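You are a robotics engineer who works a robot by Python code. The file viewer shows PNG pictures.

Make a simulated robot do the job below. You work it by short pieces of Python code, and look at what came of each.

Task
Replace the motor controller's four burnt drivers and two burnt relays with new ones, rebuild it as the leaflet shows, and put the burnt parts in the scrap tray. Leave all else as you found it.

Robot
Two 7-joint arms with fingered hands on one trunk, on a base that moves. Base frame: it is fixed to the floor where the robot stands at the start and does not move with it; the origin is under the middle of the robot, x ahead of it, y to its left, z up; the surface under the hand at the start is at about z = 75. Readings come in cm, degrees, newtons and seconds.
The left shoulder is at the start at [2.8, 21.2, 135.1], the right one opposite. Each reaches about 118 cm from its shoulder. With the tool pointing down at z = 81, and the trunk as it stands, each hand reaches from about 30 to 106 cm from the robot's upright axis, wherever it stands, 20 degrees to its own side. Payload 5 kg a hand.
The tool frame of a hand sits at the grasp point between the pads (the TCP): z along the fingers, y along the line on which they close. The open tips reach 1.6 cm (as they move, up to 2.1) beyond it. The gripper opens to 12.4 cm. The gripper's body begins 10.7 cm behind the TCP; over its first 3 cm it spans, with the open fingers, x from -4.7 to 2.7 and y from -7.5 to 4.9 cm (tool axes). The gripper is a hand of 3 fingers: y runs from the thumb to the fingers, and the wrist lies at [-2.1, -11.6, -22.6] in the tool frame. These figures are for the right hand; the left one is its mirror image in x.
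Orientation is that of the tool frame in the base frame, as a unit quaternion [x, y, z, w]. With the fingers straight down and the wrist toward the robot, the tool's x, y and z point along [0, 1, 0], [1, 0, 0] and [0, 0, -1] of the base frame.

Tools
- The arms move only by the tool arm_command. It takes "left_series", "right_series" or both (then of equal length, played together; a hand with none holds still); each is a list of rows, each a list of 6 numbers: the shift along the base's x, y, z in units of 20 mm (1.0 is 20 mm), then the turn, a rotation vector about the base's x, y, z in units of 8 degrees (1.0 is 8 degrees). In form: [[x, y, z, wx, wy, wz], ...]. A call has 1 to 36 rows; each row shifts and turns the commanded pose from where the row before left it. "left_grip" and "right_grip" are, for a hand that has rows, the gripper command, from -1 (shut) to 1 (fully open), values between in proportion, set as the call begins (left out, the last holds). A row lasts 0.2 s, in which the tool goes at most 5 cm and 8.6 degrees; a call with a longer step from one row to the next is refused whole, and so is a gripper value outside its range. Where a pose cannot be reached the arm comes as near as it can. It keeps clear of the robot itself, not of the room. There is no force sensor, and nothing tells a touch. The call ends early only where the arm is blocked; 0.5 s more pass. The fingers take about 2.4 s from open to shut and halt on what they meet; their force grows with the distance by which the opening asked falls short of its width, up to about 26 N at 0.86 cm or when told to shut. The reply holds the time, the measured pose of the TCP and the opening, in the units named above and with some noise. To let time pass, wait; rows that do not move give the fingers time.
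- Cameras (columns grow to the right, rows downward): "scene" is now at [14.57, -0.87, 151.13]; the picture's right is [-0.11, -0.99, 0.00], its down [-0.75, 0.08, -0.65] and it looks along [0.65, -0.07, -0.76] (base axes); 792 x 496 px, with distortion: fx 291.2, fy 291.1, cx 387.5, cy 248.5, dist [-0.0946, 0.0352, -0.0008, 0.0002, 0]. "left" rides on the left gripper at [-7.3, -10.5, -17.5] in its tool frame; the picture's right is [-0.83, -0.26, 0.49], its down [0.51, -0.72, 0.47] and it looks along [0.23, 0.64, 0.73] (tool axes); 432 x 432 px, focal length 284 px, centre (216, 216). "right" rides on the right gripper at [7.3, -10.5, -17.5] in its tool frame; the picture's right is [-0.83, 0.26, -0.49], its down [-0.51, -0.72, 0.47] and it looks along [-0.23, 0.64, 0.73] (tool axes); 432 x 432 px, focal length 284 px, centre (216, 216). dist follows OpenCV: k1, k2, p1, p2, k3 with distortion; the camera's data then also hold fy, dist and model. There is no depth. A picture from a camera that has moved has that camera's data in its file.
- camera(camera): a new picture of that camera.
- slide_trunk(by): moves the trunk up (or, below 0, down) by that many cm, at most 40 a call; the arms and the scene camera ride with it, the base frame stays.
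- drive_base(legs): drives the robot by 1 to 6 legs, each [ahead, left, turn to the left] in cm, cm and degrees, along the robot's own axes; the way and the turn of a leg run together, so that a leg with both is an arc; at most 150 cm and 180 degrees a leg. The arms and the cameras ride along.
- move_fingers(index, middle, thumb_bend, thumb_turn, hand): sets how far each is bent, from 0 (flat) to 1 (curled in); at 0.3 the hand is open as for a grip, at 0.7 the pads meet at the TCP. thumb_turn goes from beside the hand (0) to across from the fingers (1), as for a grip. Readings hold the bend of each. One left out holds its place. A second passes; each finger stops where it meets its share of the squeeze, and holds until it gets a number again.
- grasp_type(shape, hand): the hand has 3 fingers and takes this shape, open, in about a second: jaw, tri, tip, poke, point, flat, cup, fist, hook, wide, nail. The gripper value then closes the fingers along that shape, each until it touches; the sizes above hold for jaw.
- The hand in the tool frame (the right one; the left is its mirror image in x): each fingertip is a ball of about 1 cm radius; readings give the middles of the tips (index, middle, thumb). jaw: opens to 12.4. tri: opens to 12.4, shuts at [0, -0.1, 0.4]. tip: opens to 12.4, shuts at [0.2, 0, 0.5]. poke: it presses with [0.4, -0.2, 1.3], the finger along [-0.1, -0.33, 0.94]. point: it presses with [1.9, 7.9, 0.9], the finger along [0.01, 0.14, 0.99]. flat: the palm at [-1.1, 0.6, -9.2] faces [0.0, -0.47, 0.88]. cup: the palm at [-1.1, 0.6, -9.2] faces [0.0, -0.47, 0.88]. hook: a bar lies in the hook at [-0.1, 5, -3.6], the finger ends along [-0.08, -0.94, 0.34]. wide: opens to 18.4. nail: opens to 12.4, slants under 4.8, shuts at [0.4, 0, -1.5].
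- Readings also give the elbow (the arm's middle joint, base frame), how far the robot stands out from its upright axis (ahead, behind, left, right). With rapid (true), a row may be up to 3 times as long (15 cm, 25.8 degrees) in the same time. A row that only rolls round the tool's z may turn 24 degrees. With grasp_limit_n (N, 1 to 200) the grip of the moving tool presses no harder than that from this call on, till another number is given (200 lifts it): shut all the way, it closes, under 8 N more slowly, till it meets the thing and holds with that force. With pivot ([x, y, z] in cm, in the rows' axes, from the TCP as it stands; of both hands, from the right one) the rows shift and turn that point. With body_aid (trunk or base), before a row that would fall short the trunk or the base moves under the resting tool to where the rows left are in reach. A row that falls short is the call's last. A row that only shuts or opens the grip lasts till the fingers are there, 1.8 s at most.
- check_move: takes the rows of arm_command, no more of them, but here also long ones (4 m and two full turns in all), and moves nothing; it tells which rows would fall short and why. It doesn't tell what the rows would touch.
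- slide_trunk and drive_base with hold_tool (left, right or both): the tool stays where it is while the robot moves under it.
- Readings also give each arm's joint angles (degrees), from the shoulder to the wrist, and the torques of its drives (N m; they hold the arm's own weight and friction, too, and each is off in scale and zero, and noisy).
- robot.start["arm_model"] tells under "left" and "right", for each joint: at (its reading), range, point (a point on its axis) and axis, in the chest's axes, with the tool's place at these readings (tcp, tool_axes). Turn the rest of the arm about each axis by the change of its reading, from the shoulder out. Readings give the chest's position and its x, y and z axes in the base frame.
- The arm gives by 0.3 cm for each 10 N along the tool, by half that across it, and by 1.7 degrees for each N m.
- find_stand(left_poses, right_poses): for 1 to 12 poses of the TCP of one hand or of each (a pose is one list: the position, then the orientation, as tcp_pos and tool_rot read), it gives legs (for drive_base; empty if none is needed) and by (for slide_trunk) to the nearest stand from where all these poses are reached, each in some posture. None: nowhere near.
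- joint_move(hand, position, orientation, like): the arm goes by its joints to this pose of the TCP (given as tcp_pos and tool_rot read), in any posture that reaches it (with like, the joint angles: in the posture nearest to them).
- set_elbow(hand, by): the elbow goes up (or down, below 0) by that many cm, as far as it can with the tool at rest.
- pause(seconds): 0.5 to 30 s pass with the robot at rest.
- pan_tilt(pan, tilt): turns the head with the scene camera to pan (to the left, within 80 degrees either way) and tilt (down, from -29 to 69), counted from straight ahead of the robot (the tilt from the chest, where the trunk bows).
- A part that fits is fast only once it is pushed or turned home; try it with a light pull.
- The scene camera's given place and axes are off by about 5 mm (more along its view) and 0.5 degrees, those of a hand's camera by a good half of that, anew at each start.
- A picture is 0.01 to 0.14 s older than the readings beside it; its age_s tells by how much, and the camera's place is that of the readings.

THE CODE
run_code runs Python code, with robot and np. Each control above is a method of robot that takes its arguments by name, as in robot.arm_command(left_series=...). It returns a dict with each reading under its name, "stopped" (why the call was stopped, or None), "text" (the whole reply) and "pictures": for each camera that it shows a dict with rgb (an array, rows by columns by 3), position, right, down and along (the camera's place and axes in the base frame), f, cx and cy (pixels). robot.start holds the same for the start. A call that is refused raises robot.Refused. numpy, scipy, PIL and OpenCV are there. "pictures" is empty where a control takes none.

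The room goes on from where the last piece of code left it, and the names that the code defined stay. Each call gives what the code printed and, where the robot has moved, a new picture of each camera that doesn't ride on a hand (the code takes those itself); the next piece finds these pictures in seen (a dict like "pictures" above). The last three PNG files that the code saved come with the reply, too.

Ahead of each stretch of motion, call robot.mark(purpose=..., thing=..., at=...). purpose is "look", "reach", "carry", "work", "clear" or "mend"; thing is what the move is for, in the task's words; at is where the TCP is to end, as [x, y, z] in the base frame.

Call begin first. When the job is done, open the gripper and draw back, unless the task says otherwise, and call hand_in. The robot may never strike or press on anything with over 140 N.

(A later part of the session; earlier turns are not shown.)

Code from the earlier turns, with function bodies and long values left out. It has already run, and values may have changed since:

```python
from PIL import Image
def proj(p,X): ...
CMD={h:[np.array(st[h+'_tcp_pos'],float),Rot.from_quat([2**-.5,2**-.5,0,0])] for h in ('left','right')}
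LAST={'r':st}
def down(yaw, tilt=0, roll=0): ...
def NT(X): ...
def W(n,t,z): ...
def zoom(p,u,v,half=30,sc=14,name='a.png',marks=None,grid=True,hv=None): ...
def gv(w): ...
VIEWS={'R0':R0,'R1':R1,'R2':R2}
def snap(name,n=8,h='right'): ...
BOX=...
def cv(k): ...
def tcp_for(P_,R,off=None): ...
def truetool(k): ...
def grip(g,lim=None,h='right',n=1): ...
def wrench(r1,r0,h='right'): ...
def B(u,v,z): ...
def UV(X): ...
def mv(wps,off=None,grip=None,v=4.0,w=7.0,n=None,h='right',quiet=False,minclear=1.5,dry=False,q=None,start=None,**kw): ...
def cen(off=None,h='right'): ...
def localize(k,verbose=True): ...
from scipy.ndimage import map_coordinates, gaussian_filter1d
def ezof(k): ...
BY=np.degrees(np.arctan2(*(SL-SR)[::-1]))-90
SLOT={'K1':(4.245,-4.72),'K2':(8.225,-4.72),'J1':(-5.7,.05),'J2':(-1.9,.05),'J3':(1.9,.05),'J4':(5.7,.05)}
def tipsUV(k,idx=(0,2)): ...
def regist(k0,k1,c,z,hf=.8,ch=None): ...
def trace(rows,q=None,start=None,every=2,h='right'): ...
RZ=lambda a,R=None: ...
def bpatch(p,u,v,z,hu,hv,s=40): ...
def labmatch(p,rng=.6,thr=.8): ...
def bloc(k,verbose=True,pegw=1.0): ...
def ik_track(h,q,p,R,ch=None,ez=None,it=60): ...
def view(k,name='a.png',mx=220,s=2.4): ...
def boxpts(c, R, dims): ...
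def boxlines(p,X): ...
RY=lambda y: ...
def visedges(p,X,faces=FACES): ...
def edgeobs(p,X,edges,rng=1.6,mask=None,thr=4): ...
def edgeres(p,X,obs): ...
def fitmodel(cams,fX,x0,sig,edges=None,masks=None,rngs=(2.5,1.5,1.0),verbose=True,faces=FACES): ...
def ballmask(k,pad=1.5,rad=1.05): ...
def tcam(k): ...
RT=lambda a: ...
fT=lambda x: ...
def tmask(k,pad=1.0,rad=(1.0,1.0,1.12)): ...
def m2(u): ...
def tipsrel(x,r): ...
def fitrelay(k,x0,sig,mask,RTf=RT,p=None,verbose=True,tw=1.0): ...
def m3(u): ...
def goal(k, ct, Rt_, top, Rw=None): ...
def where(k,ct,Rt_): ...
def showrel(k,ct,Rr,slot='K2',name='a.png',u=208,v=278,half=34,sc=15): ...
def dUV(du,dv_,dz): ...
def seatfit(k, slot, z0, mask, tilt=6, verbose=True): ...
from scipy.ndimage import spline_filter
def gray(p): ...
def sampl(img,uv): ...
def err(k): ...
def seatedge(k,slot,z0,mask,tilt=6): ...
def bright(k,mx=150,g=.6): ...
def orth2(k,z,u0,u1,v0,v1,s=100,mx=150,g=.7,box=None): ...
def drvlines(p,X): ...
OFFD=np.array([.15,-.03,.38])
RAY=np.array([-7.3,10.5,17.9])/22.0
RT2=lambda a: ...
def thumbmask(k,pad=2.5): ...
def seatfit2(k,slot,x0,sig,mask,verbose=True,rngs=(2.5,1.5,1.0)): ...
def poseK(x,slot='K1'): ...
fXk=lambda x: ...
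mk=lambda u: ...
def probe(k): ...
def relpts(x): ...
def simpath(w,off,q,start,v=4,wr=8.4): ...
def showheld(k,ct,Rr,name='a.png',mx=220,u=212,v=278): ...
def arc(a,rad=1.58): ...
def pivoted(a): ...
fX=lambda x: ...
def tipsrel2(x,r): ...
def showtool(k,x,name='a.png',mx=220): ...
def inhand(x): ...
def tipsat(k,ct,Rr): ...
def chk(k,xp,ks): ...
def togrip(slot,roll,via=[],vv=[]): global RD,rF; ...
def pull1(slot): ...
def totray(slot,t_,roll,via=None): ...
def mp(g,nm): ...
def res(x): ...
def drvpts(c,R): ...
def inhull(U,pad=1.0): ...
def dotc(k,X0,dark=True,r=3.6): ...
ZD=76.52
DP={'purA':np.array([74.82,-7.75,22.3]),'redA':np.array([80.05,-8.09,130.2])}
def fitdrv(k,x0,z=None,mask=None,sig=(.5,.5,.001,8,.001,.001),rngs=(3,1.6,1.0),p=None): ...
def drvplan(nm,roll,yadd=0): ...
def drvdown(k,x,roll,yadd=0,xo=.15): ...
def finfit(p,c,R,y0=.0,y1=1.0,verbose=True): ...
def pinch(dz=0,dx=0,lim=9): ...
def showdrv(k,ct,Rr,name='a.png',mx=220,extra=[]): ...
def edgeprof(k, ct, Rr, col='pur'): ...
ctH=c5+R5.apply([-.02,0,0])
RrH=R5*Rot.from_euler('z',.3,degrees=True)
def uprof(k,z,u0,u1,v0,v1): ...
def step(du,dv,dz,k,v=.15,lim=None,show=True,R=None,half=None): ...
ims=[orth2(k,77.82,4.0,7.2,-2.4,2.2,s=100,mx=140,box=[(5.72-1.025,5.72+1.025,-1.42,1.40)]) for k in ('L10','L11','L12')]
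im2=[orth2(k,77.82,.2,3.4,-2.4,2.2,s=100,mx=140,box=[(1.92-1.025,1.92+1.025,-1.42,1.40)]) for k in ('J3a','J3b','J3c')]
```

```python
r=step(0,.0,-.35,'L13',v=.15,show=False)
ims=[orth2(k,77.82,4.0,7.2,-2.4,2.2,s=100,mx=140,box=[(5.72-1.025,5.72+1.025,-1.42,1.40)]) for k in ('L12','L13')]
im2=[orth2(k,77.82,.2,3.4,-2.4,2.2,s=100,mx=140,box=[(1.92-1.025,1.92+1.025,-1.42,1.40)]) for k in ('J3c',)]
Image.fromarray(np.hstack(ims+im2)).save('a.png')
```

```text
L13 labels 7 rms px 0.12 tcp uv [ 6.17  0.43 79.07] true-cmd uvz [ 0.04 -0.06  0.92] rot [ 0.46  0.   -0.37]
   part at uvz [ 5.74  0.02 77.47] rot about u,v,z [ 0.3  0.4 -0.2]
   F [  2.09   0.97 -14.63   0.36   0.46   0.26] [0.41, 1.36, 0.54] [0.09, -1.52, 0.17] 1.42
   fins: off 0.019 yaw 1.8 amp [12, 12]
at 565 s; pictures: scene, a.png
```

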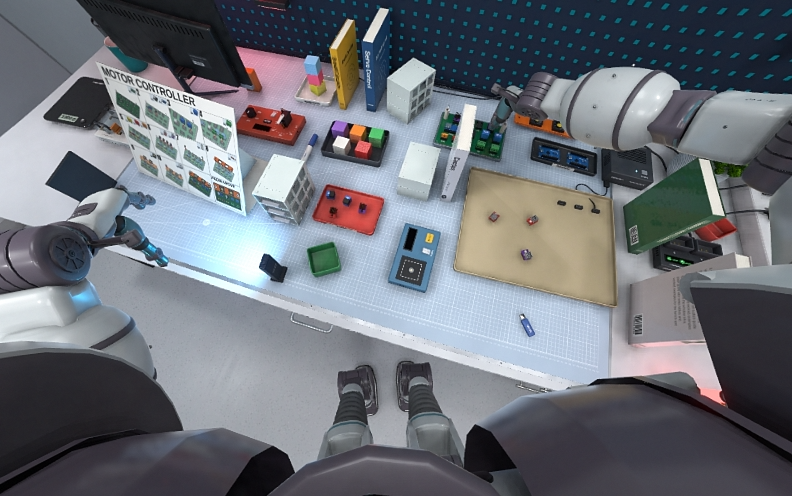

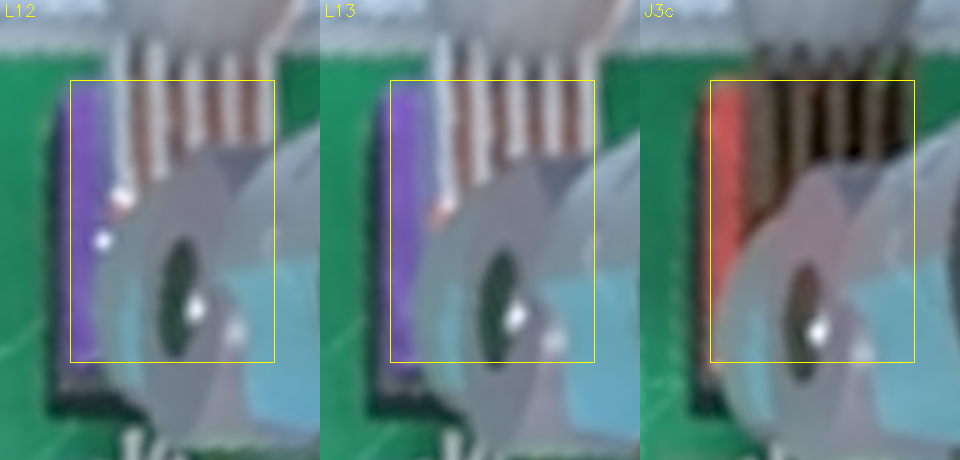

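```python
BOX.pop('mpurA',None); print(list(BOX))
c=cen(OFFD); print(UV(c))
for roll in (16,18,20,22):
    RD=down(BY-4,0,roll); u0=SLOT['J2'][0]
    print(roll); mv([(c+[0,0,3.5],None),(B(2,.9,82.3),down(BY-4,0,roll-2)),(B(u0,.55,81.8),RD),(B(u0,.6,78.76),RD)],OFFD,v=2.5,dry=True)
for roll in (22,24,26,28):
    RD=down(BY-4,0,roll); u0=SLOT['J1'][0]
    print(roll); mv([(c+[0,0,3.5],None),(B(2,.9,82.3),down(BY-4,0,roll-2)),(B(u0,.55,81.8),RD),(B(u0,.6,78.76),RD)],OFFD,v=2.5,dry=True)
```

```text
['book', 'cab1', 'cab2', 'green', 'ferns', 'wall', 'table', 'cab3', 'btray', 'hook', 'tester', 'light', 'mredA', 'mredB', 'mpurB']
[ 5.9005367   0.48508914 77.80539569]
16
sim rows 8 min clear (3.1, 'book', 0) at 7 ikerr 0.01 limit margin [ 89.  72.  51.  61. 123.  74.  81.] end q [ 78.  49. -95.  78.  37. -38.  91.] elbow [ 71.7  -0.9 120.5]
18
sim rows 8 min clear (3.7, 'book', 14) at 7 ikerr 0.01 limit margin [ 89.  73.  51.  61. 123.  74.  80.] end q [ 78.  50. -94.  78.  37. -36.  92.] elbow [ 71.4  -1.4 120.3]
20
sim rows 8 min clear (3.7, 'book', 14) at 7 ikerr 0.01 limit margin [ 89.  73.  51.  61. 123.  74.  79.] end q [ 77.  50. -94.  78.  37. -34.  93.] elbow [ 71.2  -1.8 120.1]
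22
sim rows 8 min clear (3.6, 'book', 14) at 7 ikerr 0.01 limit margin [ 90.  74.  51.  62. 123.  74.  78.] end q [ 76.  51. -93.  78.  36. -32.  94.] elbow [ 70.9  -2.2 119.9]
22
sim rows 9 min clear (1.6, 'book', 0) at 7 ikerr 0.01 limit margin [ 90.  71.  51.  61. 123.  74.  77.] end q [ 77.  48. -93.  77.  36. -34.  95.] elbow [ 71.8   0.3 119.2]
24
sim rows 9 min clear (2.2, 'book', 0) at 7 ikerr 0.01 limit margin [ 90.  71.  51.  61. 123.  74.  76.] end q [ 76.  48. -92.  76.  35. -32.  96.] elbow [ 71.5  -0.1 118.9]
26
sim rows 9 min clear (2.8, 'book', 0) at 7 ikerr 0.01 limit margin [ 89.  71.  51.  61. 123.  74.  75.] end q [ 75.  48. -91.  76.  35. -30.  97.] elbow [ 71.2  -0.5 118.6]
28
sim rows 9 min clear (3.4, 'book', 0) at 7 ikerr 0.0 limit margin [ 89.  72.  51.  61. 123.  74.  74.] end q [ 74.  49. -90.  76.  34. -28.  98.] elbow [ 70.9  -0.9 118.2]
at 565 s; pictures: none, as the robot has not moved
```

```python
def letgo(thing,dz=.8,w=2.8):
    robot.mark(purpose='clear',thing=thing,at=(CMD['right'][0]+[0,0,dz]).round(1).tolist())
    r=robot.arm_command(right_series=[[0,0,dz/6,0,0,0]]*3+[[0]*6],right_grip=gv(w),grasp_limit_n=26); LAST['r']=r; CMD['right'][0]=CMD['right'][0]+[0,0,dz]
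    print(r['t'],r['right_grip_width'],r['right_fingertips'],r['stopped']); return r
r=letgo('new purple driver in J4')
snap('L14',8); bloc('L14')
ims=[orth2(k,77.82,4.0,7.2,-2.4,2.2,s=100,mx=140,box=[(5.72-1.025,5.72+1.025,-1.42,1.40)]) for k in ('L13','L14')]
im2=[orth2(k,77.82,.2,3.4,-2.4,2.2,s=100,mx=140,box=[(1.92-1.025,1.92+1.025,-1.42,1.40)]) for k in ('J3b',)]
Image.fromarray(np.hstack(ims+im2)).save('a.png')
```

```text
566.6 2.8 [[0.04, 2.57, 0.56], [-1.33, -0.37, -6.13], [0.05, -2.56, 0.41]] None
L14 labels 6 rms px 0.1 tcp uv [ 6.09  0.4  79.06] true-cmd uvz [-0.04 -0.09  0.11] rot [ 0.34  0.24 -0.26]
at 567 s; pictures: scene, a.png
```

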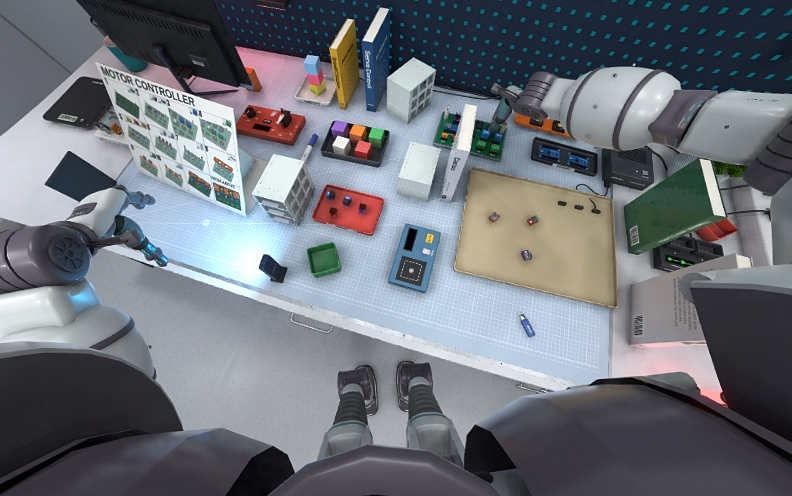

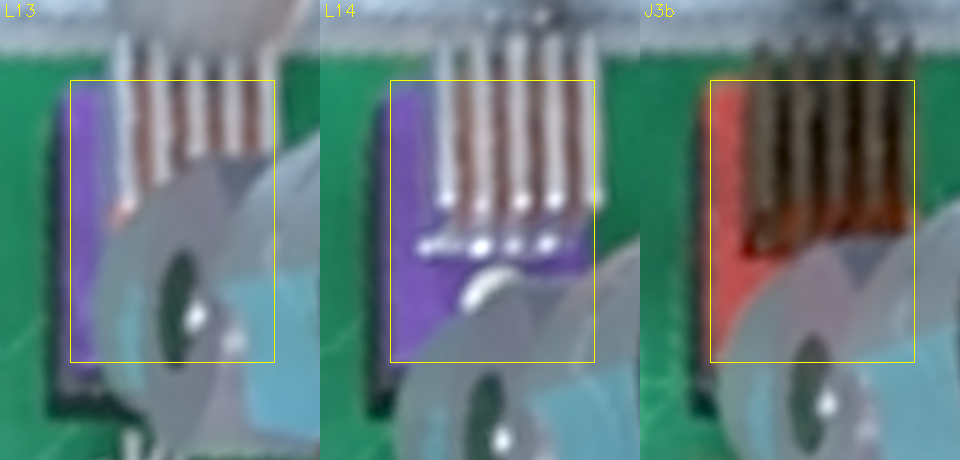

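```python
c=cen(OFFD)
togrip('J2',15,via=[(c+[0,0,3.2],None),(B(2,.7,82.2),down(BY-4,0,14))],vv=[2,3])
```

```text
sim rows 8 min clear (3.1, 'book', 0) at 7 ikerr 0.01 limit margin [ 89.  73.  51.  61. 124.  74.  82.] end q [ 80.  50. -95.  79.  38. -40.  90.] elbow [ 71.9  -1.1 121.3]
right t 568.6 tcp [115.25, -8.2, 80.54] err [ 0.01 -0.03  0.08] [-0.   0.3 -0.5] w 2.53 elbow [66.16, -28.62, 121.19] q [80.0, 49.8, -95.1, 79.4, 38.3, -40.6, 90.6]
   tips [0.23, 2.29, 0.41] [0.0, -2.44, 0.4] tq [34.65, 11.35, 18.87, 1.78, -0.59, 0.17, 0.4]
J2a labels 6 rms px 0.11 tcp uv [-1.57  0.59 80.57] true-cmd uvz [ 0.06 -0.08  0.11] rot [-0.1   0.41 -0.34]
J2b labels 5 rms px 0.07 tcp uv [-1.65  0.58 79.08] true-cmd uvz [ 0.04 -0.09  0.11] rot [-0.05  0.42 -0.35]
[array([-1.8 ,  2.89, 78.73]), array([-1.93, -1.84, 78.71])]
grip 571.1 1.0 [[0.35, 1.25, 0.51], [-1.31, -0.39, -6.3], [0.01, -1.72, 0.39]] [115.11, -8.02, 79.02] None
J2c labels 6 rms px 0.08 tcp uv [-1.68  0.46 79.13] true-cmd uvz [ 0.01 -0.21  0.15] rot [-0.01  0.52 -0.34]
[array([-2.05,  1.74, 78.71]), array([-1.92, -1.25, 78.76])] [ 3.62 -1.47 -0.48 -0.18  0.31 -0.01]
zoom origin 179 247 scale 10
zoom origin 179 247 scale 10
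at 571 s; pictures: scene, a.png
```

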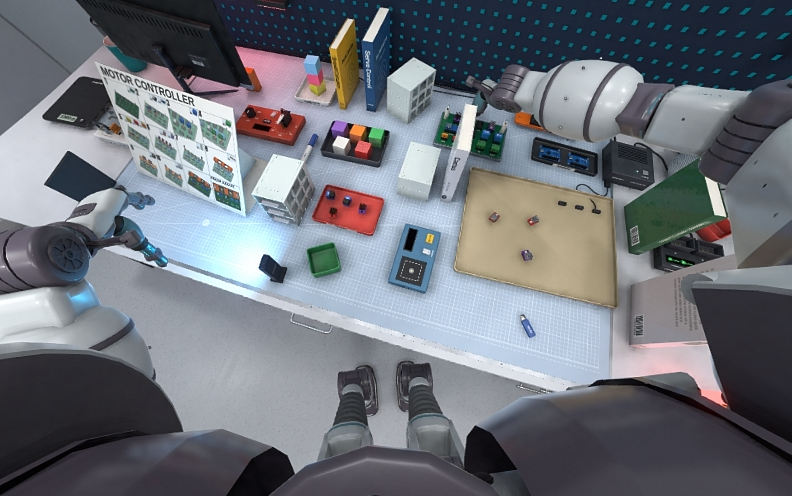

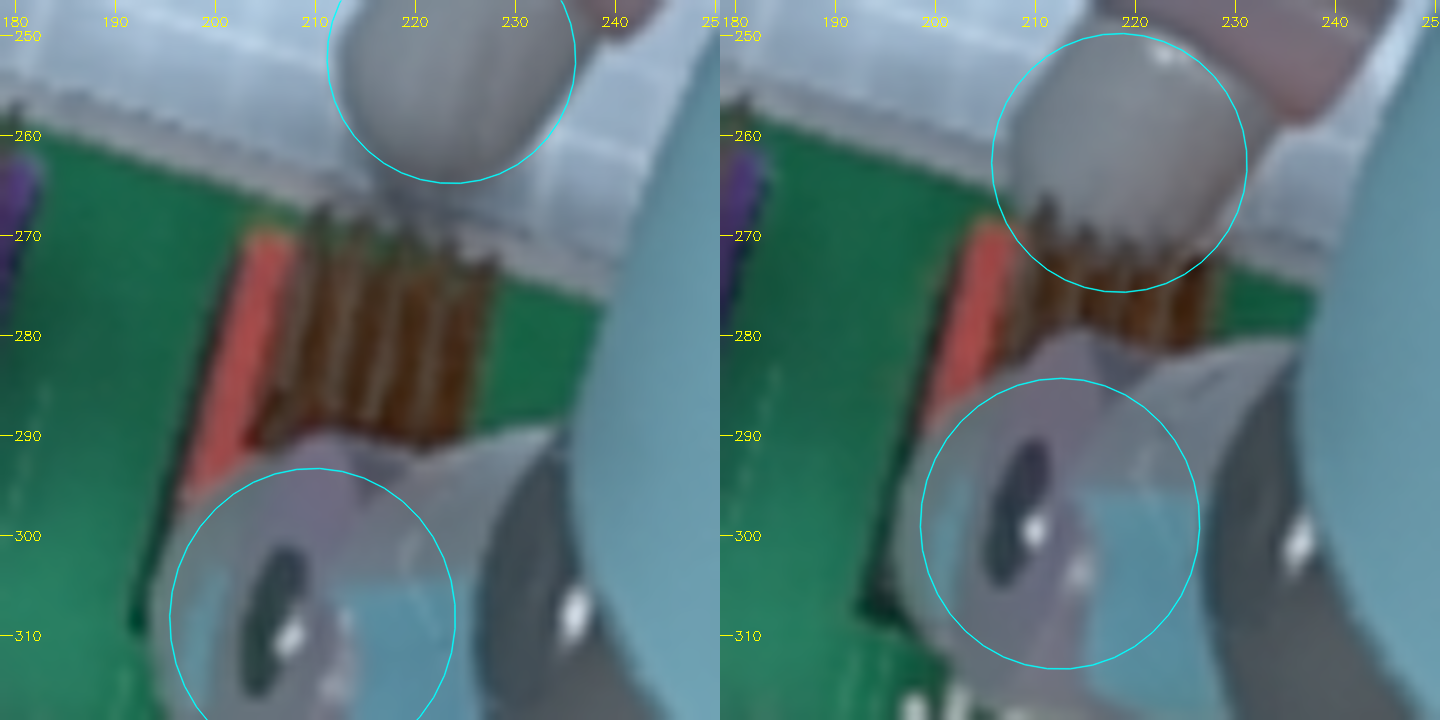

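```python
pull1('J2')
```

```text
J2d pegs 24 rms 0.82 dv [-0.1   0.    0.05 -0.04  0.04  0.28] true [115.15  -8.14  79.88] true-cmd [-0.11 -0.02  0.01] [ 0.14  0.15 -0.29]
J2d labels 7 rms px 0.09 tcp uv [-1.66  0.59 79.88] true-cmd uvz [ 0.03 -0.08  0.01] rot [ 0.11  0.18 -0.39]
[array([-2.03,  2.03, 79.36]), array([-1.9 , -1.12, 79.52])] [ 2.06  0.34 -0.95 -0.09  0.62 -0.12]
zoom origin 179 247 scale 10
zoom origin 179 247 scale 10
at 574 s; pictures: scene, a.png
```

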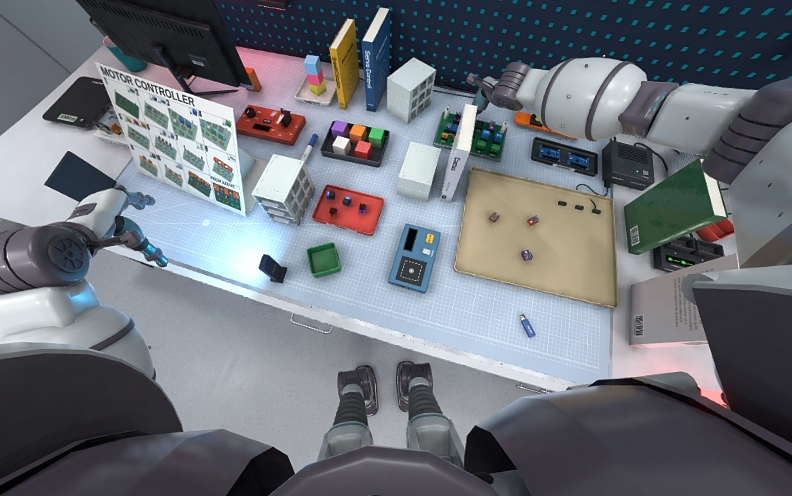

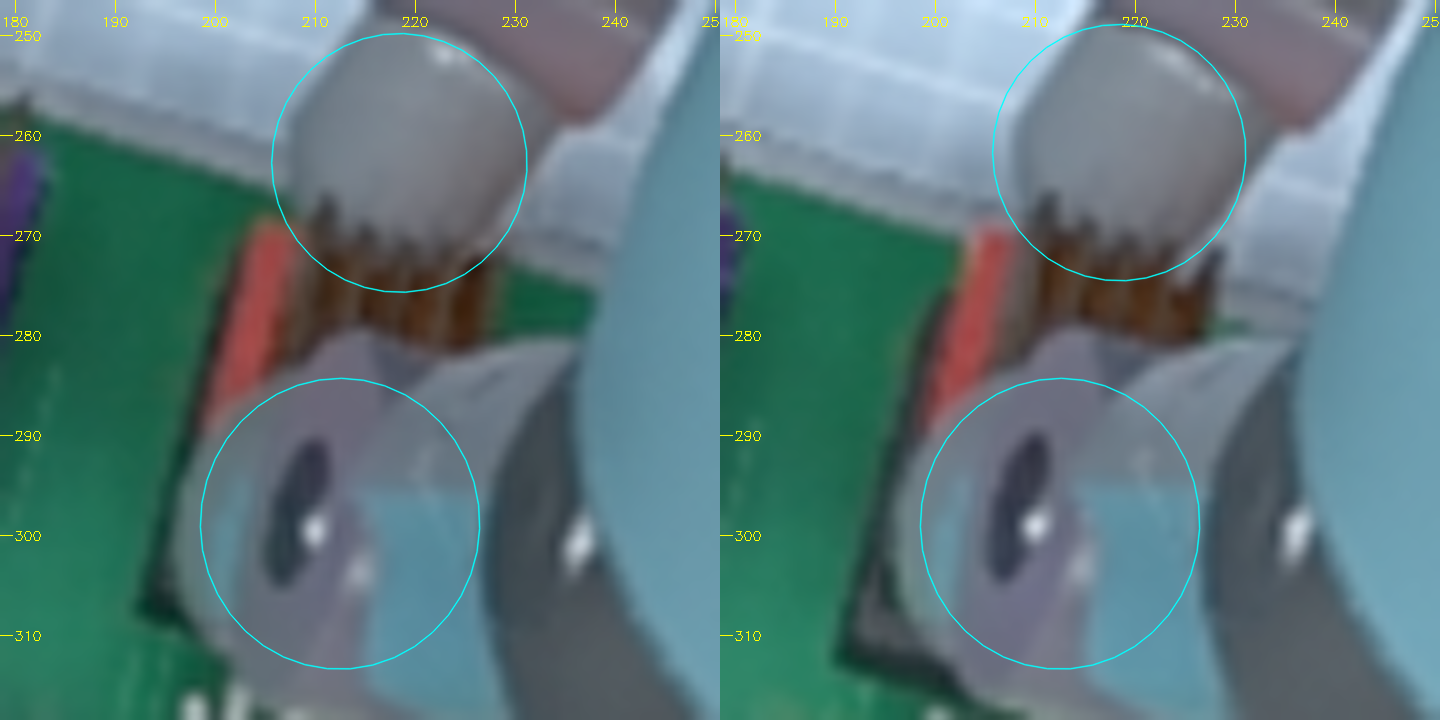

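```python
c=cen(OFFD)
via=[(c+[0,0,3.3],None),(B(5,.6,84.5),down(BY-2,0,15)),(W(104,27.5,85.5),down(-22,0,15))]
wps,vv=totray('J2',61.7,15,via=via)
mv(wps,OFFD,v=vv,dry=True)
```

```text
sim rows 26 min clear (3.4, 'book', 0) at 0 ikerr 0.0 limit margin [ 88.  53.  46.   7. 120.  27.  53.] end q [ 63.  30. -96. 116.   7. -86. 119.] elbow [ 68.5  11.8 106.7]
at 574 s; pictures: none, as the robot has not moved
```

```python
robot.mark(purpose='carry',thing='burnt driver J2 to the scrap tray',at=tcp_for(wps[-1][0],wps[-2][1],OFFD).round(1).tolist())
r=mv(wps,OFFD,v=vv,grip=-1,grasp_limit_n=10)
snap('M0',4); view('M0','a.png')
```

```text
sim rows 26 min clear (3.4, 'book', 0) at 0 ikerr 0.0 limit margin [ 88.  53.  46.   7. 120.  27.  53.] end q [ 63.  30. -96. 116.   7. -86. 119.] elbow [ 68.5  11.8 106.7]
right t 580.0 tcp [83.82, 32.02, 78.13] err [-0.05 -0.01  0.18] [ 0.3  0.4 -0.5] w 0.98 elbow [68.11, -15.06, 106.62] q [62.9, 29.9, -95.8, 116.0, 7.4, -86.1, 119.7]
   tips [0.35, 1.38, 0.48] [0.02, -1.82, 0.34] tq [25.11, 2.2, 14.76, 10.25, -1.25, -0.57, 0.27]
at 580 s; pictures: scene, a.png
```

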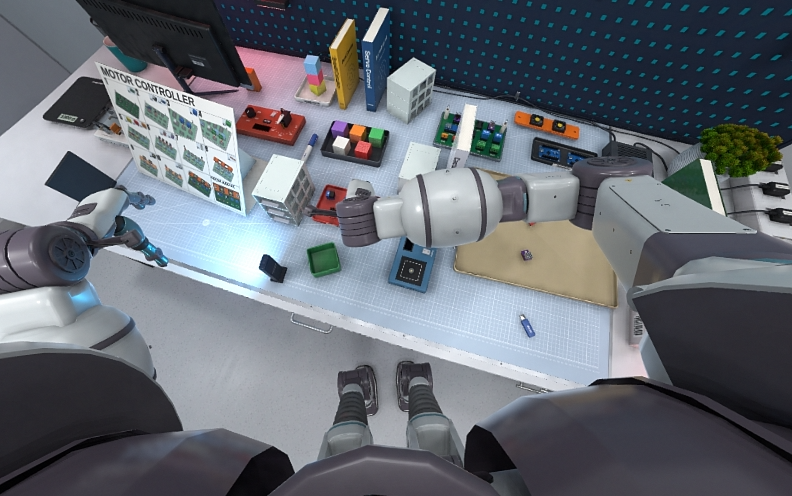

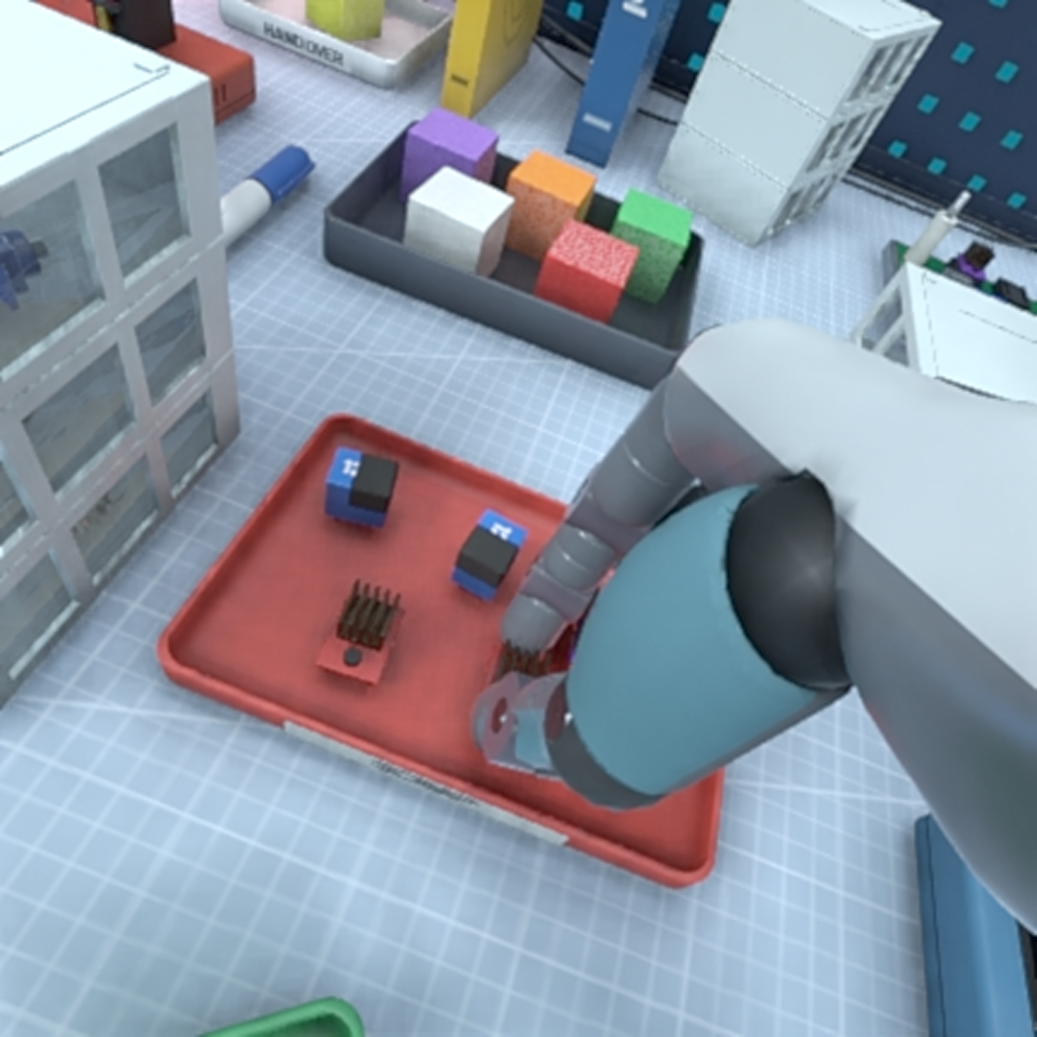

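```python
def drvplan(nm,roll,yadd=0):
    Rg=down(DP[nm][2]+yadd-5,0,roll); P=np.r_[DP[nm][:2],ZD]+RY(DP[nm][2]).apply([0.05,.38,1.25]); return P,Rg,P-3.8*Rg.apply(RAY)
def drvdown(k,x,roll,yadd=0,xo=.1,zo=1.25):
    e_=err(k); Rg=down(x[3]+yadd-5+.3,0,roll); P=np.r_[x[:2],ZD]+RY(x[3]).apply([xo,.40,zo])-e_
    return mv([(P+[0,0,1.7],Rg),(P,Rg)],OFFD,v=[1.2,.8],grip=gv(2.6),minclear=1.0)
print(RAY,DP)
qJ=[80.0, 49.8, -95.1, 79.4, 38.3, -40.6, 90.6]
for roll in (6,8,10,12):
    RD=down(BY-5,0,roll); st=(tcp_for(B(5,.5,83),RD,OFFD),RD)
    q0,_=ik_track('right',np.array(qJ),*st)
    print(roll); mv([(B(1.9,.5,82),RD),(B(1.9,.5,78.5),RD)],OFFD,v=2.5,dry=True,q=q0,start=st)
roll=9
bB=BOX.pop('mredB')
P,Rg,Ph=drvplan('redB',roll); c=cen(OFFD)
wps=[(c+[0,0,4],None),(W(66,48,84),down(-25,0,12)),(W(66.5,33,84),down(-45,0,10)),(Ph+[0,0,1.5]+(W(66.5,33,84)-Ph)*[.15,.15,0],Rg),(Ph,Rg)]
print(NT(Ph),Ph)
qe,end=mv(wps,OFFD,v=[2.5,4.4,4.4,4.4,2],dry=True)
mv([(P,Rg)],OFFD,dry=True,q=qe,start=end)
```

```text
[-0.33181818  0.47727273  0.81363636] {'purA': array([74.82, -7.75, 22.3 ]), 'redA': array([ 80.05,  -8.09, 130.2 ]), 'purB': array([ 67.78004513, -14.30488401, 184.55301591]), 'redB': array([ 77.91356298, -18.96823435, -65.84921299])}
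6
sim rows 4 min clear (3.1, 'book', 0) at 3 ikerr 0.0 limit margin [ 86.  72.  49.  61. 124.  66.  84.] end q [ 81.  49. -98.  78.  38. -46.  88.] elbow [ 72.2  -0.8 121.8]
8
sim rows 4 min clear (3.7, 'book', 0) at 3 ikerr 0.0 limit margin [ 87.  73.  50.  61. 124.  68.  84.] end q [ 81.  50. -97.  79.  38. -44.  88.] elbow [ 71.9  -1.3 121.7]
10
sim rows 4 min clear (3.9, 'book', 14) at 2 ikerr 0.0 limit margin [ 87.  74.  50.  61. 124.  70.  83.] end q [ 80.  51. -97.  79.  38. -42.  89.] elbow [ 71.6  -1.8 121.5]
12
sim rows 4 min clear (3.8, 'book', 14) at 3 ikerr 0.0 limit margin [ 88.  74.  51.  61. 124.  72.  82.] end q [ 79.  51. -96.  79.  37. -40.  90.] elbow [ 71.3  -2.4 121.4]
[78.9 13.6 81. ] [ 78.14800286 -17.37227787  81.02100241]
sim rows 18 min clear (6.1, 'cab1', 21) at 4 ikerr 0.01 limit margin [105.  53.  51.   5. 143.  17.  30.] end q [ 58.  76. -88. 126.  21. -85. 142.] elbow [ 57.6 -19.3 124.7]
sim rows 1 min clear (6.5, 'mpurB', 20) at 0 ikerr 0.0 limit margin [113.  71.  58.  22. 145.  35.  30.] end q [ 57.  76. -89. 122.  19. -80. 142.] elbow [ 57.4 -19.3 124.1]
at 580 s; pictures: none, as the robot has not moved
```

```python
roll=7
P,Rg,Ph=drvplan('redB',roll); c=cen(OFFD)
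wps=[(c+[0,0,4],None),(W(66,48,84),down(-25,0,12)),(W(67.5,33,84),down(-45,0,9)),(Ph+[0,0,1.5]+(W(66.5,33,84)-Ph)*[.15,.15,0],Rg),(Ph,Rg)]
robot.mark(purpose='clear',thing='burnt driver J2 in the scrap tray',at=CMD['right'][0].round(1).tolist())
r=grip(gv(2.8))
robot.mark(purpose='reach',thing='new red driver',at=tcp_for(P,Rg,OFFD).round(1).tolist())
r=mv(wps,OFFD,v=[2.5,4.4,4.4,4.4,2])
snap('M1',10); localize('M1'); print(err('M1'))
x0=np.r_[DP['redB'][:2],ZD,DP['redB'][2],0,0]
x,X=fitdrv('M1',x0,mask=thumbmask('M1'))
p=cv('M1'); finfit(p,x[:3],RY(x[3]))
uv=proj(p,x[:3][None]); uv=np.ravel(uv)
zoom(p,uv[0],uv[1]-5,34,14,'a.png',marks=drvlines(p,X)); view('M1','b.png')
```

```text
grip 581.7 3.1 [[0.28, 2.44, 0.52], [-1.23, -0.53, -5.73], [0.09, -2.53, 0.27]] [83.83, 32.03, 78.13] None
sim rows 18 min clear (6.1, 'cab1', 21) at 4 ikerr 0.01 limit margin [105.  53.  51.   6. 141.  17.  31.] end q [ 59.  76. -88. 125.  23. -86. 140.] elbow [ 58.  -18.9 124.4]
right t 585.7 tcp [78.09, -17.24, 81.34] err [ 0.01  0.19 -0.01] [ 0.3 -0.  -0.6] w 3.1 elbow [46.54, -39.81, 124.22] q [58.7, 75.6, -87.3, 125.8, 22.9, -86.5, 140.0]
   tips [0.28, 2.44, 0.52] [0.09, -2.53, 0.27] tq [14.77, 20.77, 13.33, 7.07, -1.04, -1.32, 0.42]
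M1 pegs 3 rms 0.14 dv [-0.01  0.01 -0.02  0.07  0.03 -0.02] true [ 78.1  -17.43  81.45] true-cmd [ 0.02 -0.    0.09] [ 0.27  0.04 -0.6 ]
[ 0.01700999 -0.00317979  0.09477458]
fit [ 77.7  -19.05  76.52 -67.95  -0.     0.  ] sd [0.19 0.48 0.   0.79 0.   0.  ] n [21] rms px 0.29
   fins: off -0.022 yaw -0.7 amp [13, 7]
zoom origin 179 248 scale 14
at 586 s; pictures: scene, a.png, b.png
```

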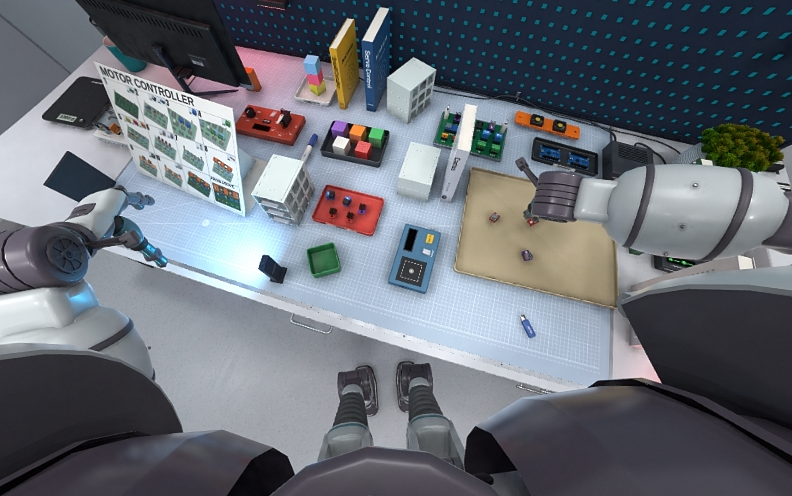

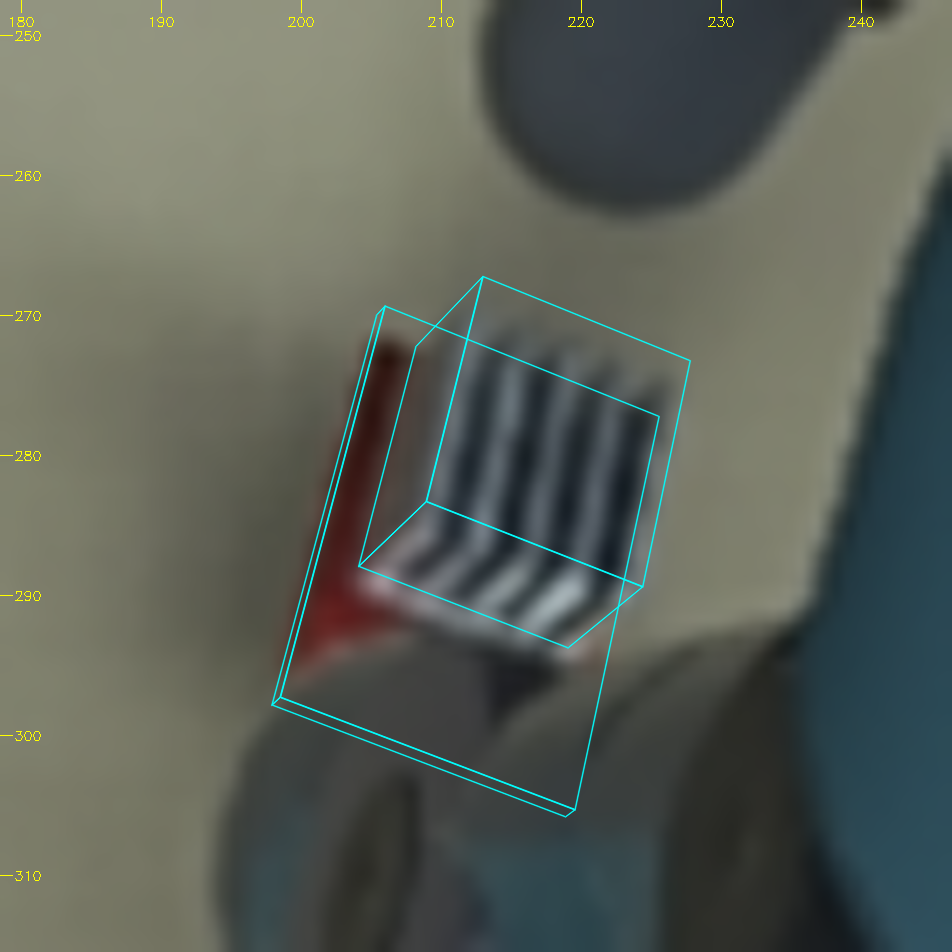

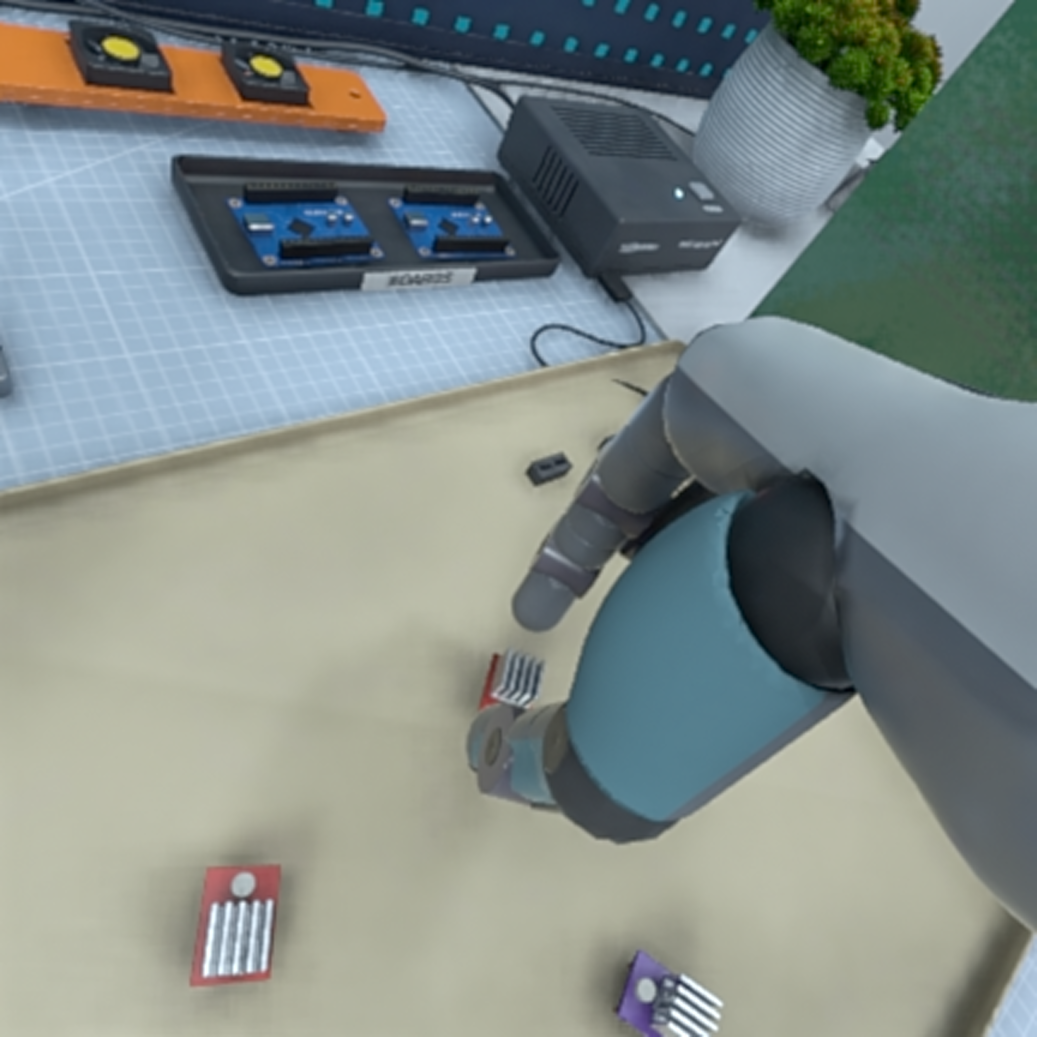

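```python
def chroma(im,col): 
    im=im.astype(np.float64)
    return (im[...,0]-im[...,1]) if col=='red' else (im[...,2]-im[...,1])
def yedge(p,c,R,col,y0=1.407,xs=(-.95,-.9,-.85),span=.45,lum=False):
    g=spline_filter(p['rgbf'][...,1].astype(np.float64) if lum else chroma(p['rgbf'],col),3); ys=np.arange(y0-span,y0+span,.02)
    a=np.mean([sampl(g,proj(p,c+R.apply(np.stack([0*ys+x,ys,0*ys],1)))) for x in xs],0)
    d=np.abs(np.gradient(gaussian_filter1d(a,2))); i=d.argmax(); s=slice(max(i-6,0),i+7); w=np.clip(d[s]-d[i]*.4,0,None)
    return float((ys[s]*w).sum()/w.sum()-y0),float(a[-1]-a[0])
def xedge(p,c,R,col,y,lum=False,x0=-1.06,span=.3):
    g=spline_filter(p['rgbf'][...,1].astype(np.float64) if lum else chroma(p['rgbf'],col),3); xs=np.arange(x0-span,x0+.12,.01)
    a=np.mean([sampl(g,proj(p,c+R.apply(np.stack([xs,0*xs+y+d,0*xs],1)))) for d in (-.15,-.07,0,.07,.15)],0)
    d=np.abs(np.gradient(a)); i=d.argmax(); return float(xs[i]-x0)
from scipy.ndimage import gaussian_filter1d
def refit(p,x,col):
    x=x.copy()
    for it in range(3):
        R=RY(x[3]); dy,_=yedge(p,x[:3],R,col,lum=True); o,yw=finfit(p,x[:3],R,-.2,1.0,verbose=False)
        x[:3]+=R.apply([o,dy,0]); x[3]+=yw*.6
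    print('refit',x.round(2),'left edge',[round(xedge(p,x[:3],RY(x[3]),col,y,lum=True),2) for y in (-.8,0,.9)]); return x
p=cv('M1'); x=refit(p,x,'red'); X=drvpts(x[:3],RY(x[3]))
z1=zoom(p,uv[0],uv[1]-5,24,12,None,marks=drvlines(p,X)); zs=[z1]; xB=x
for nm in ('redA','purB'):
    x0=np.r_[DP[nm][:2],ZD,DP[nm][2],0,0]; xx,XX=fitdrv('M1',x0); u_=np.ravel(proj(p,xx[:3][None]))
    zs.append(zoom(p,u_[0],u_[1],36,8,None,marks=drvlines(p,XX)))
Image.fromarray(np.hstack(zs)).save('a.png')
```

```text
refit [ 77.63 -18.84  76.52 -67.07  -0.     0.  ] left edge [0.01, 0.03, 0.05]
zoom origin 189 258 scale 12
fit [ 79.92  -8.11  76.52 130.13   0.     0.  ] sd [0.   0.   0.   0.17 0.   0.  ] n [120] rms px 0.22
zoom origin 63 344 scale 8
fit [ 67.53 -14.2   76.52 186.69   0.    -0.  ] sd [0.01 0.01 0.   0.49 0.   0.  ] n [47] rms px 0.37
zoom origin 242 383 scale 8
at 586 s; pictures: a.png
```

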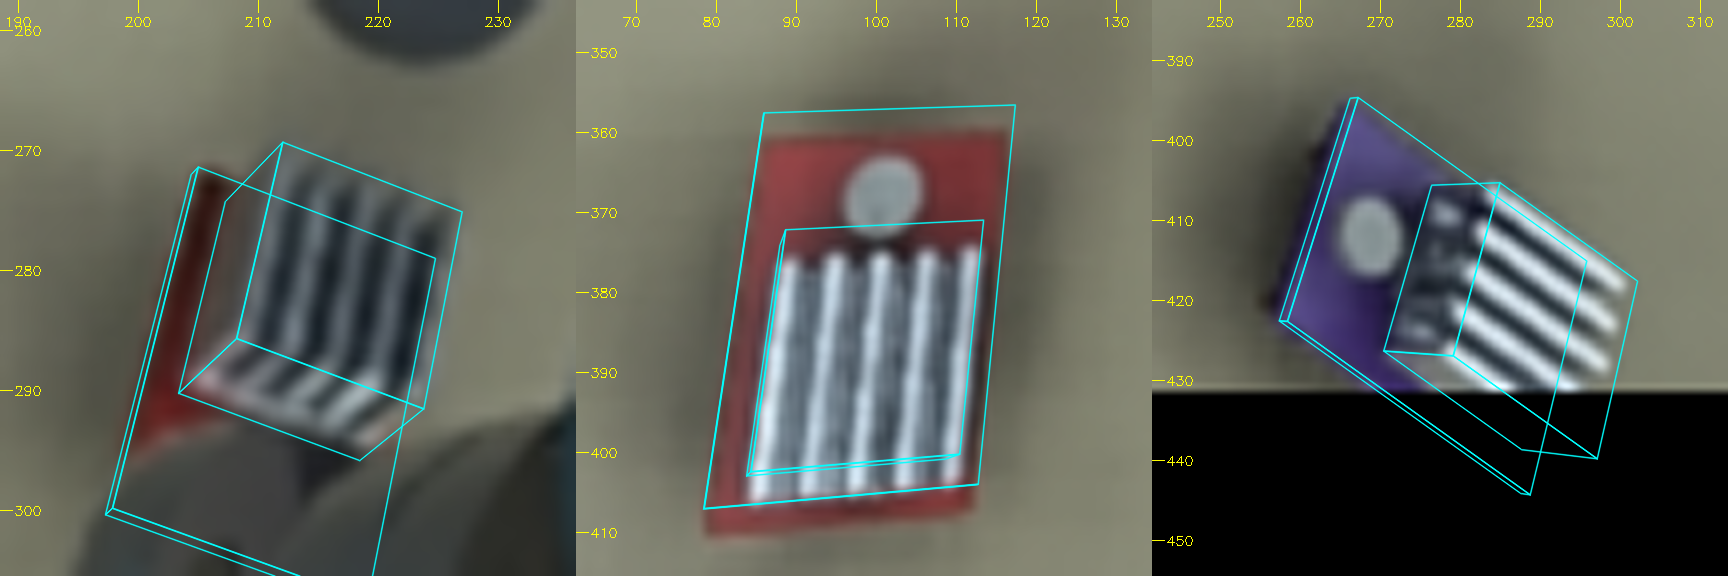

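```python
DP['purB']=np.array([67.55,-14.2,186.])
x0=np.r_[np.array([79.92,-8.11,ZD])+RY(130.1).apply([0,.2,0]),130.1,0,0]; xx,XX=fitdrv('M1',x0); DP['redA']=np.r_[xx[:2],xx[3]]
r=drvdown('M1',xB,roll); rF=r
snap('M2',12); localize('M2'); print(err('M2'))
p=cv('M2'); pt,Rt=truetool('M2')
x=refit(p,xB,'red'); X=drvpts(x[:3],RY(x[3]))
tips=pt+Rt.apply(np.array(r['right_fingertips'])[[0,2]]); print('tips in part',RY(x[3]).inv().apply(tips-x[:3]).round(2))
zoom(p,213,284,30,16,'a.png',marks=drvlines(p,X))
```

```text
fit [ 79.8   -7.95  76.52 130.09  -0.     0.  ] sd [0.   0.   0.   0.14 0.   0.  ] n [151] rms px 0.2
sim rows 6 min clear (6.3, 'mpurB', 20) at 5 ikerr 0.01 limit margin [112.  71.  58.  19. 142.  30.  31.] end q [ 56.  75. -89. 122.  21. -82. 141.] elbow [ 57.7 -19.  123.7]
right t 587.2 tcp [77.61, -19.27, 78.0] err [ 0.11  0.06 -0.03] [ 0.3 -0.1 -0.5] w 2.52 elbow [45.95, -39.65, 123.33] q [56.0, 75.3, -87.9, 122.2, 20.7, -82.8, 141.5]
   tips [0.21, 2.31, 0.46] [-0.01, -2.39, 0.44] tq [14.24, 23.27, 13.99, 6.31, -1.03, -1.31, 0.33]
M2 pegs 0 rms None dv [0. 0. 0. 0. 0. 0.] true [ 77.49 -19.26  78.07] true-cmd [-0.02  0.07  0.04] [ 0.19 -0.06 -0.45]
[-0.01663783  0.0700092   0.03758901]
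refit [ 77.65 -18.69  76.52 -66.59  -0.     0.  ] left edge [0.04, 0.04, 0.05]
tips in part [[ 0.34  2.79  1.11]
 [ 0.1  -1.91  1.12]]
zoom origin 183 254 scale 16
at 587 s; pictures: scene, a.png
```

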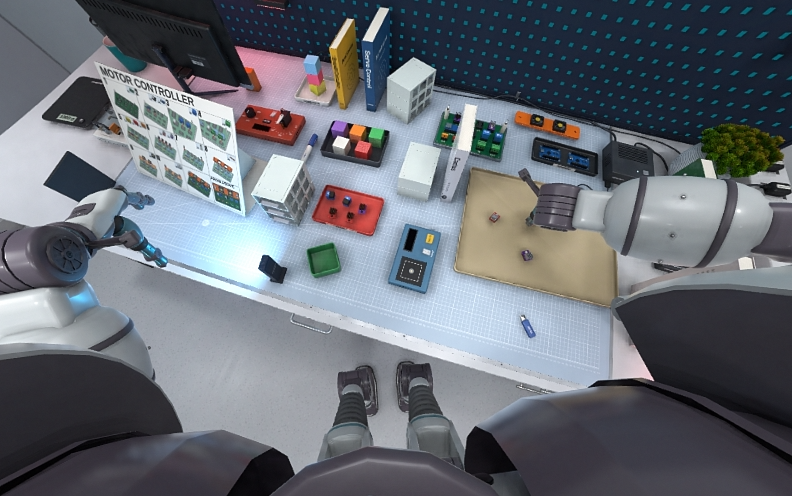

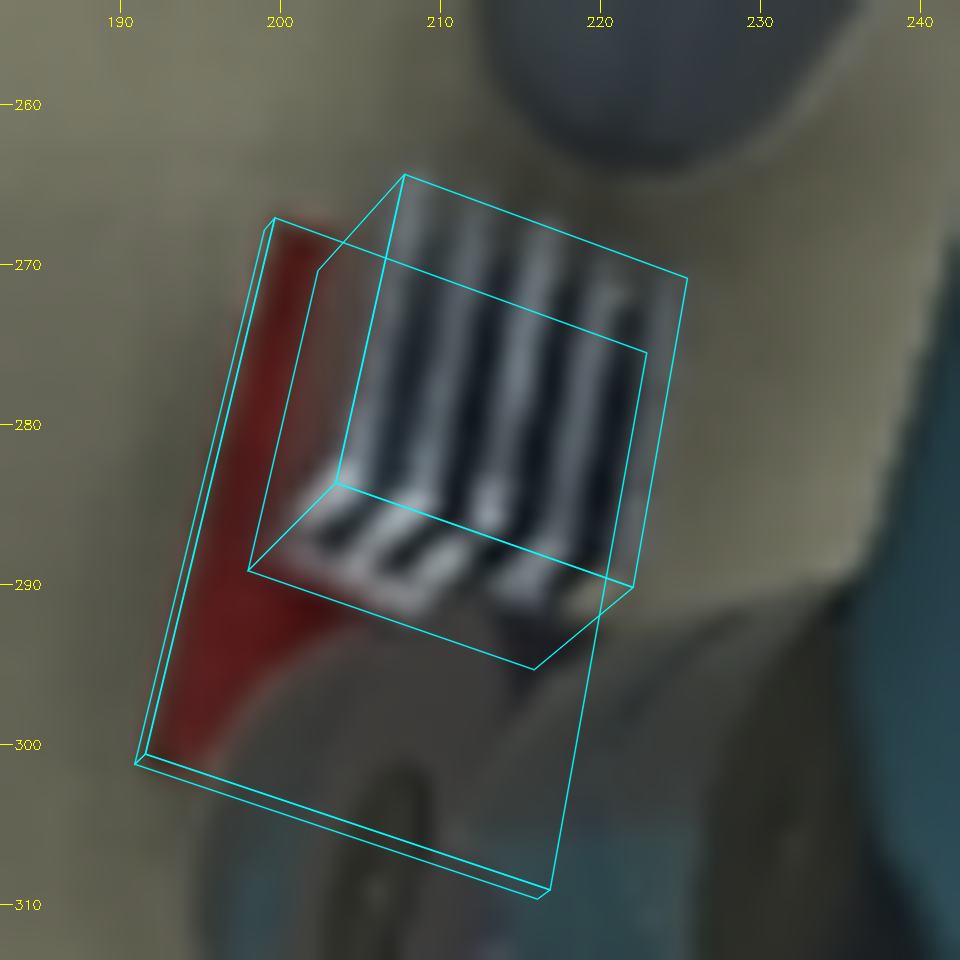

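```python
TC=np.array([[.28,1.32,.51],[.07,-1.72,.32]])
print('closed tips in part',RY(x[3]).inv().apply(pt+Rt.apply(TC)-x[:3]).round(2))
print('previous', RrH.inv().apply(TC-ctH).round(2))
print(np.mean([np.array(VIEWS['M2']['r']['right_tcp_pos'])],0), CMD['right'][0])
```

```text
closed tips in part [[ 0.17  1.81  1.08]
 [ 0.1  -1.24  1.25]]
previous [[ 0.17  1.77  1.15]
 [ 0.09 -1.28  1.3 ]]
[ 77.61 -19.27  78.  ] [ 77.50312463 -19.33049348  78.03411255]
at 587 s; pictures: none, as the robot has not moved
```

```python
xB2=x.copy()
r=pinch(dz=.07,dx=0.03,lim=10)
snap('M3',12); localize('M3'); print(err('M3'),wrench(r,rF)[0])
p=cv('M3'); pt,Rt=truetool('M3')
x=refit(p,xB2,'red'); X=drvpts(x[:3],RY(x[3]))
ctH=Rt.inv().apply(x[:3]-pt); RrH=Rt.inv()*RY(x[3]); print(ctH)
print(RrH.inv().apply(np.array(r['right_fingertips'])[[0,2]]-ctH).round(2))
showdrv('M3',ctH,RrH,'a.png',mx=170)
```

```text
588.9 1.02 [[0.31, 1.53, 0.51], [-1.27, -0.55, -6.61], [0.02, -1.64, 0.41]] None
M3 pegs 0 rms None dv [0. 0. 0. 0. 0. 0.] true [ 77.69 -19.31  78.3 ] true-cmd [0.16 0.01 0.2 ] [ 0.24  0.02 -0.51]
[0.15737377 0.00981121 0.19901298] [ 0.6  -0.13 -1.36  0.08  0.07 -0.08]
refit [ 77.71 -18.92  76.52 -62.73  -0.     0.  ] left edge [-0.04, 0.0, 0.06]
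[-0.07925623 -0.35369994  1.78840613]
[[ 0.09  1.9   1.31]
 [-0.14 -1.27  1.39]]
zoom origin 183 254 scale 16
at 589 s; pictures: scene, a.png
```

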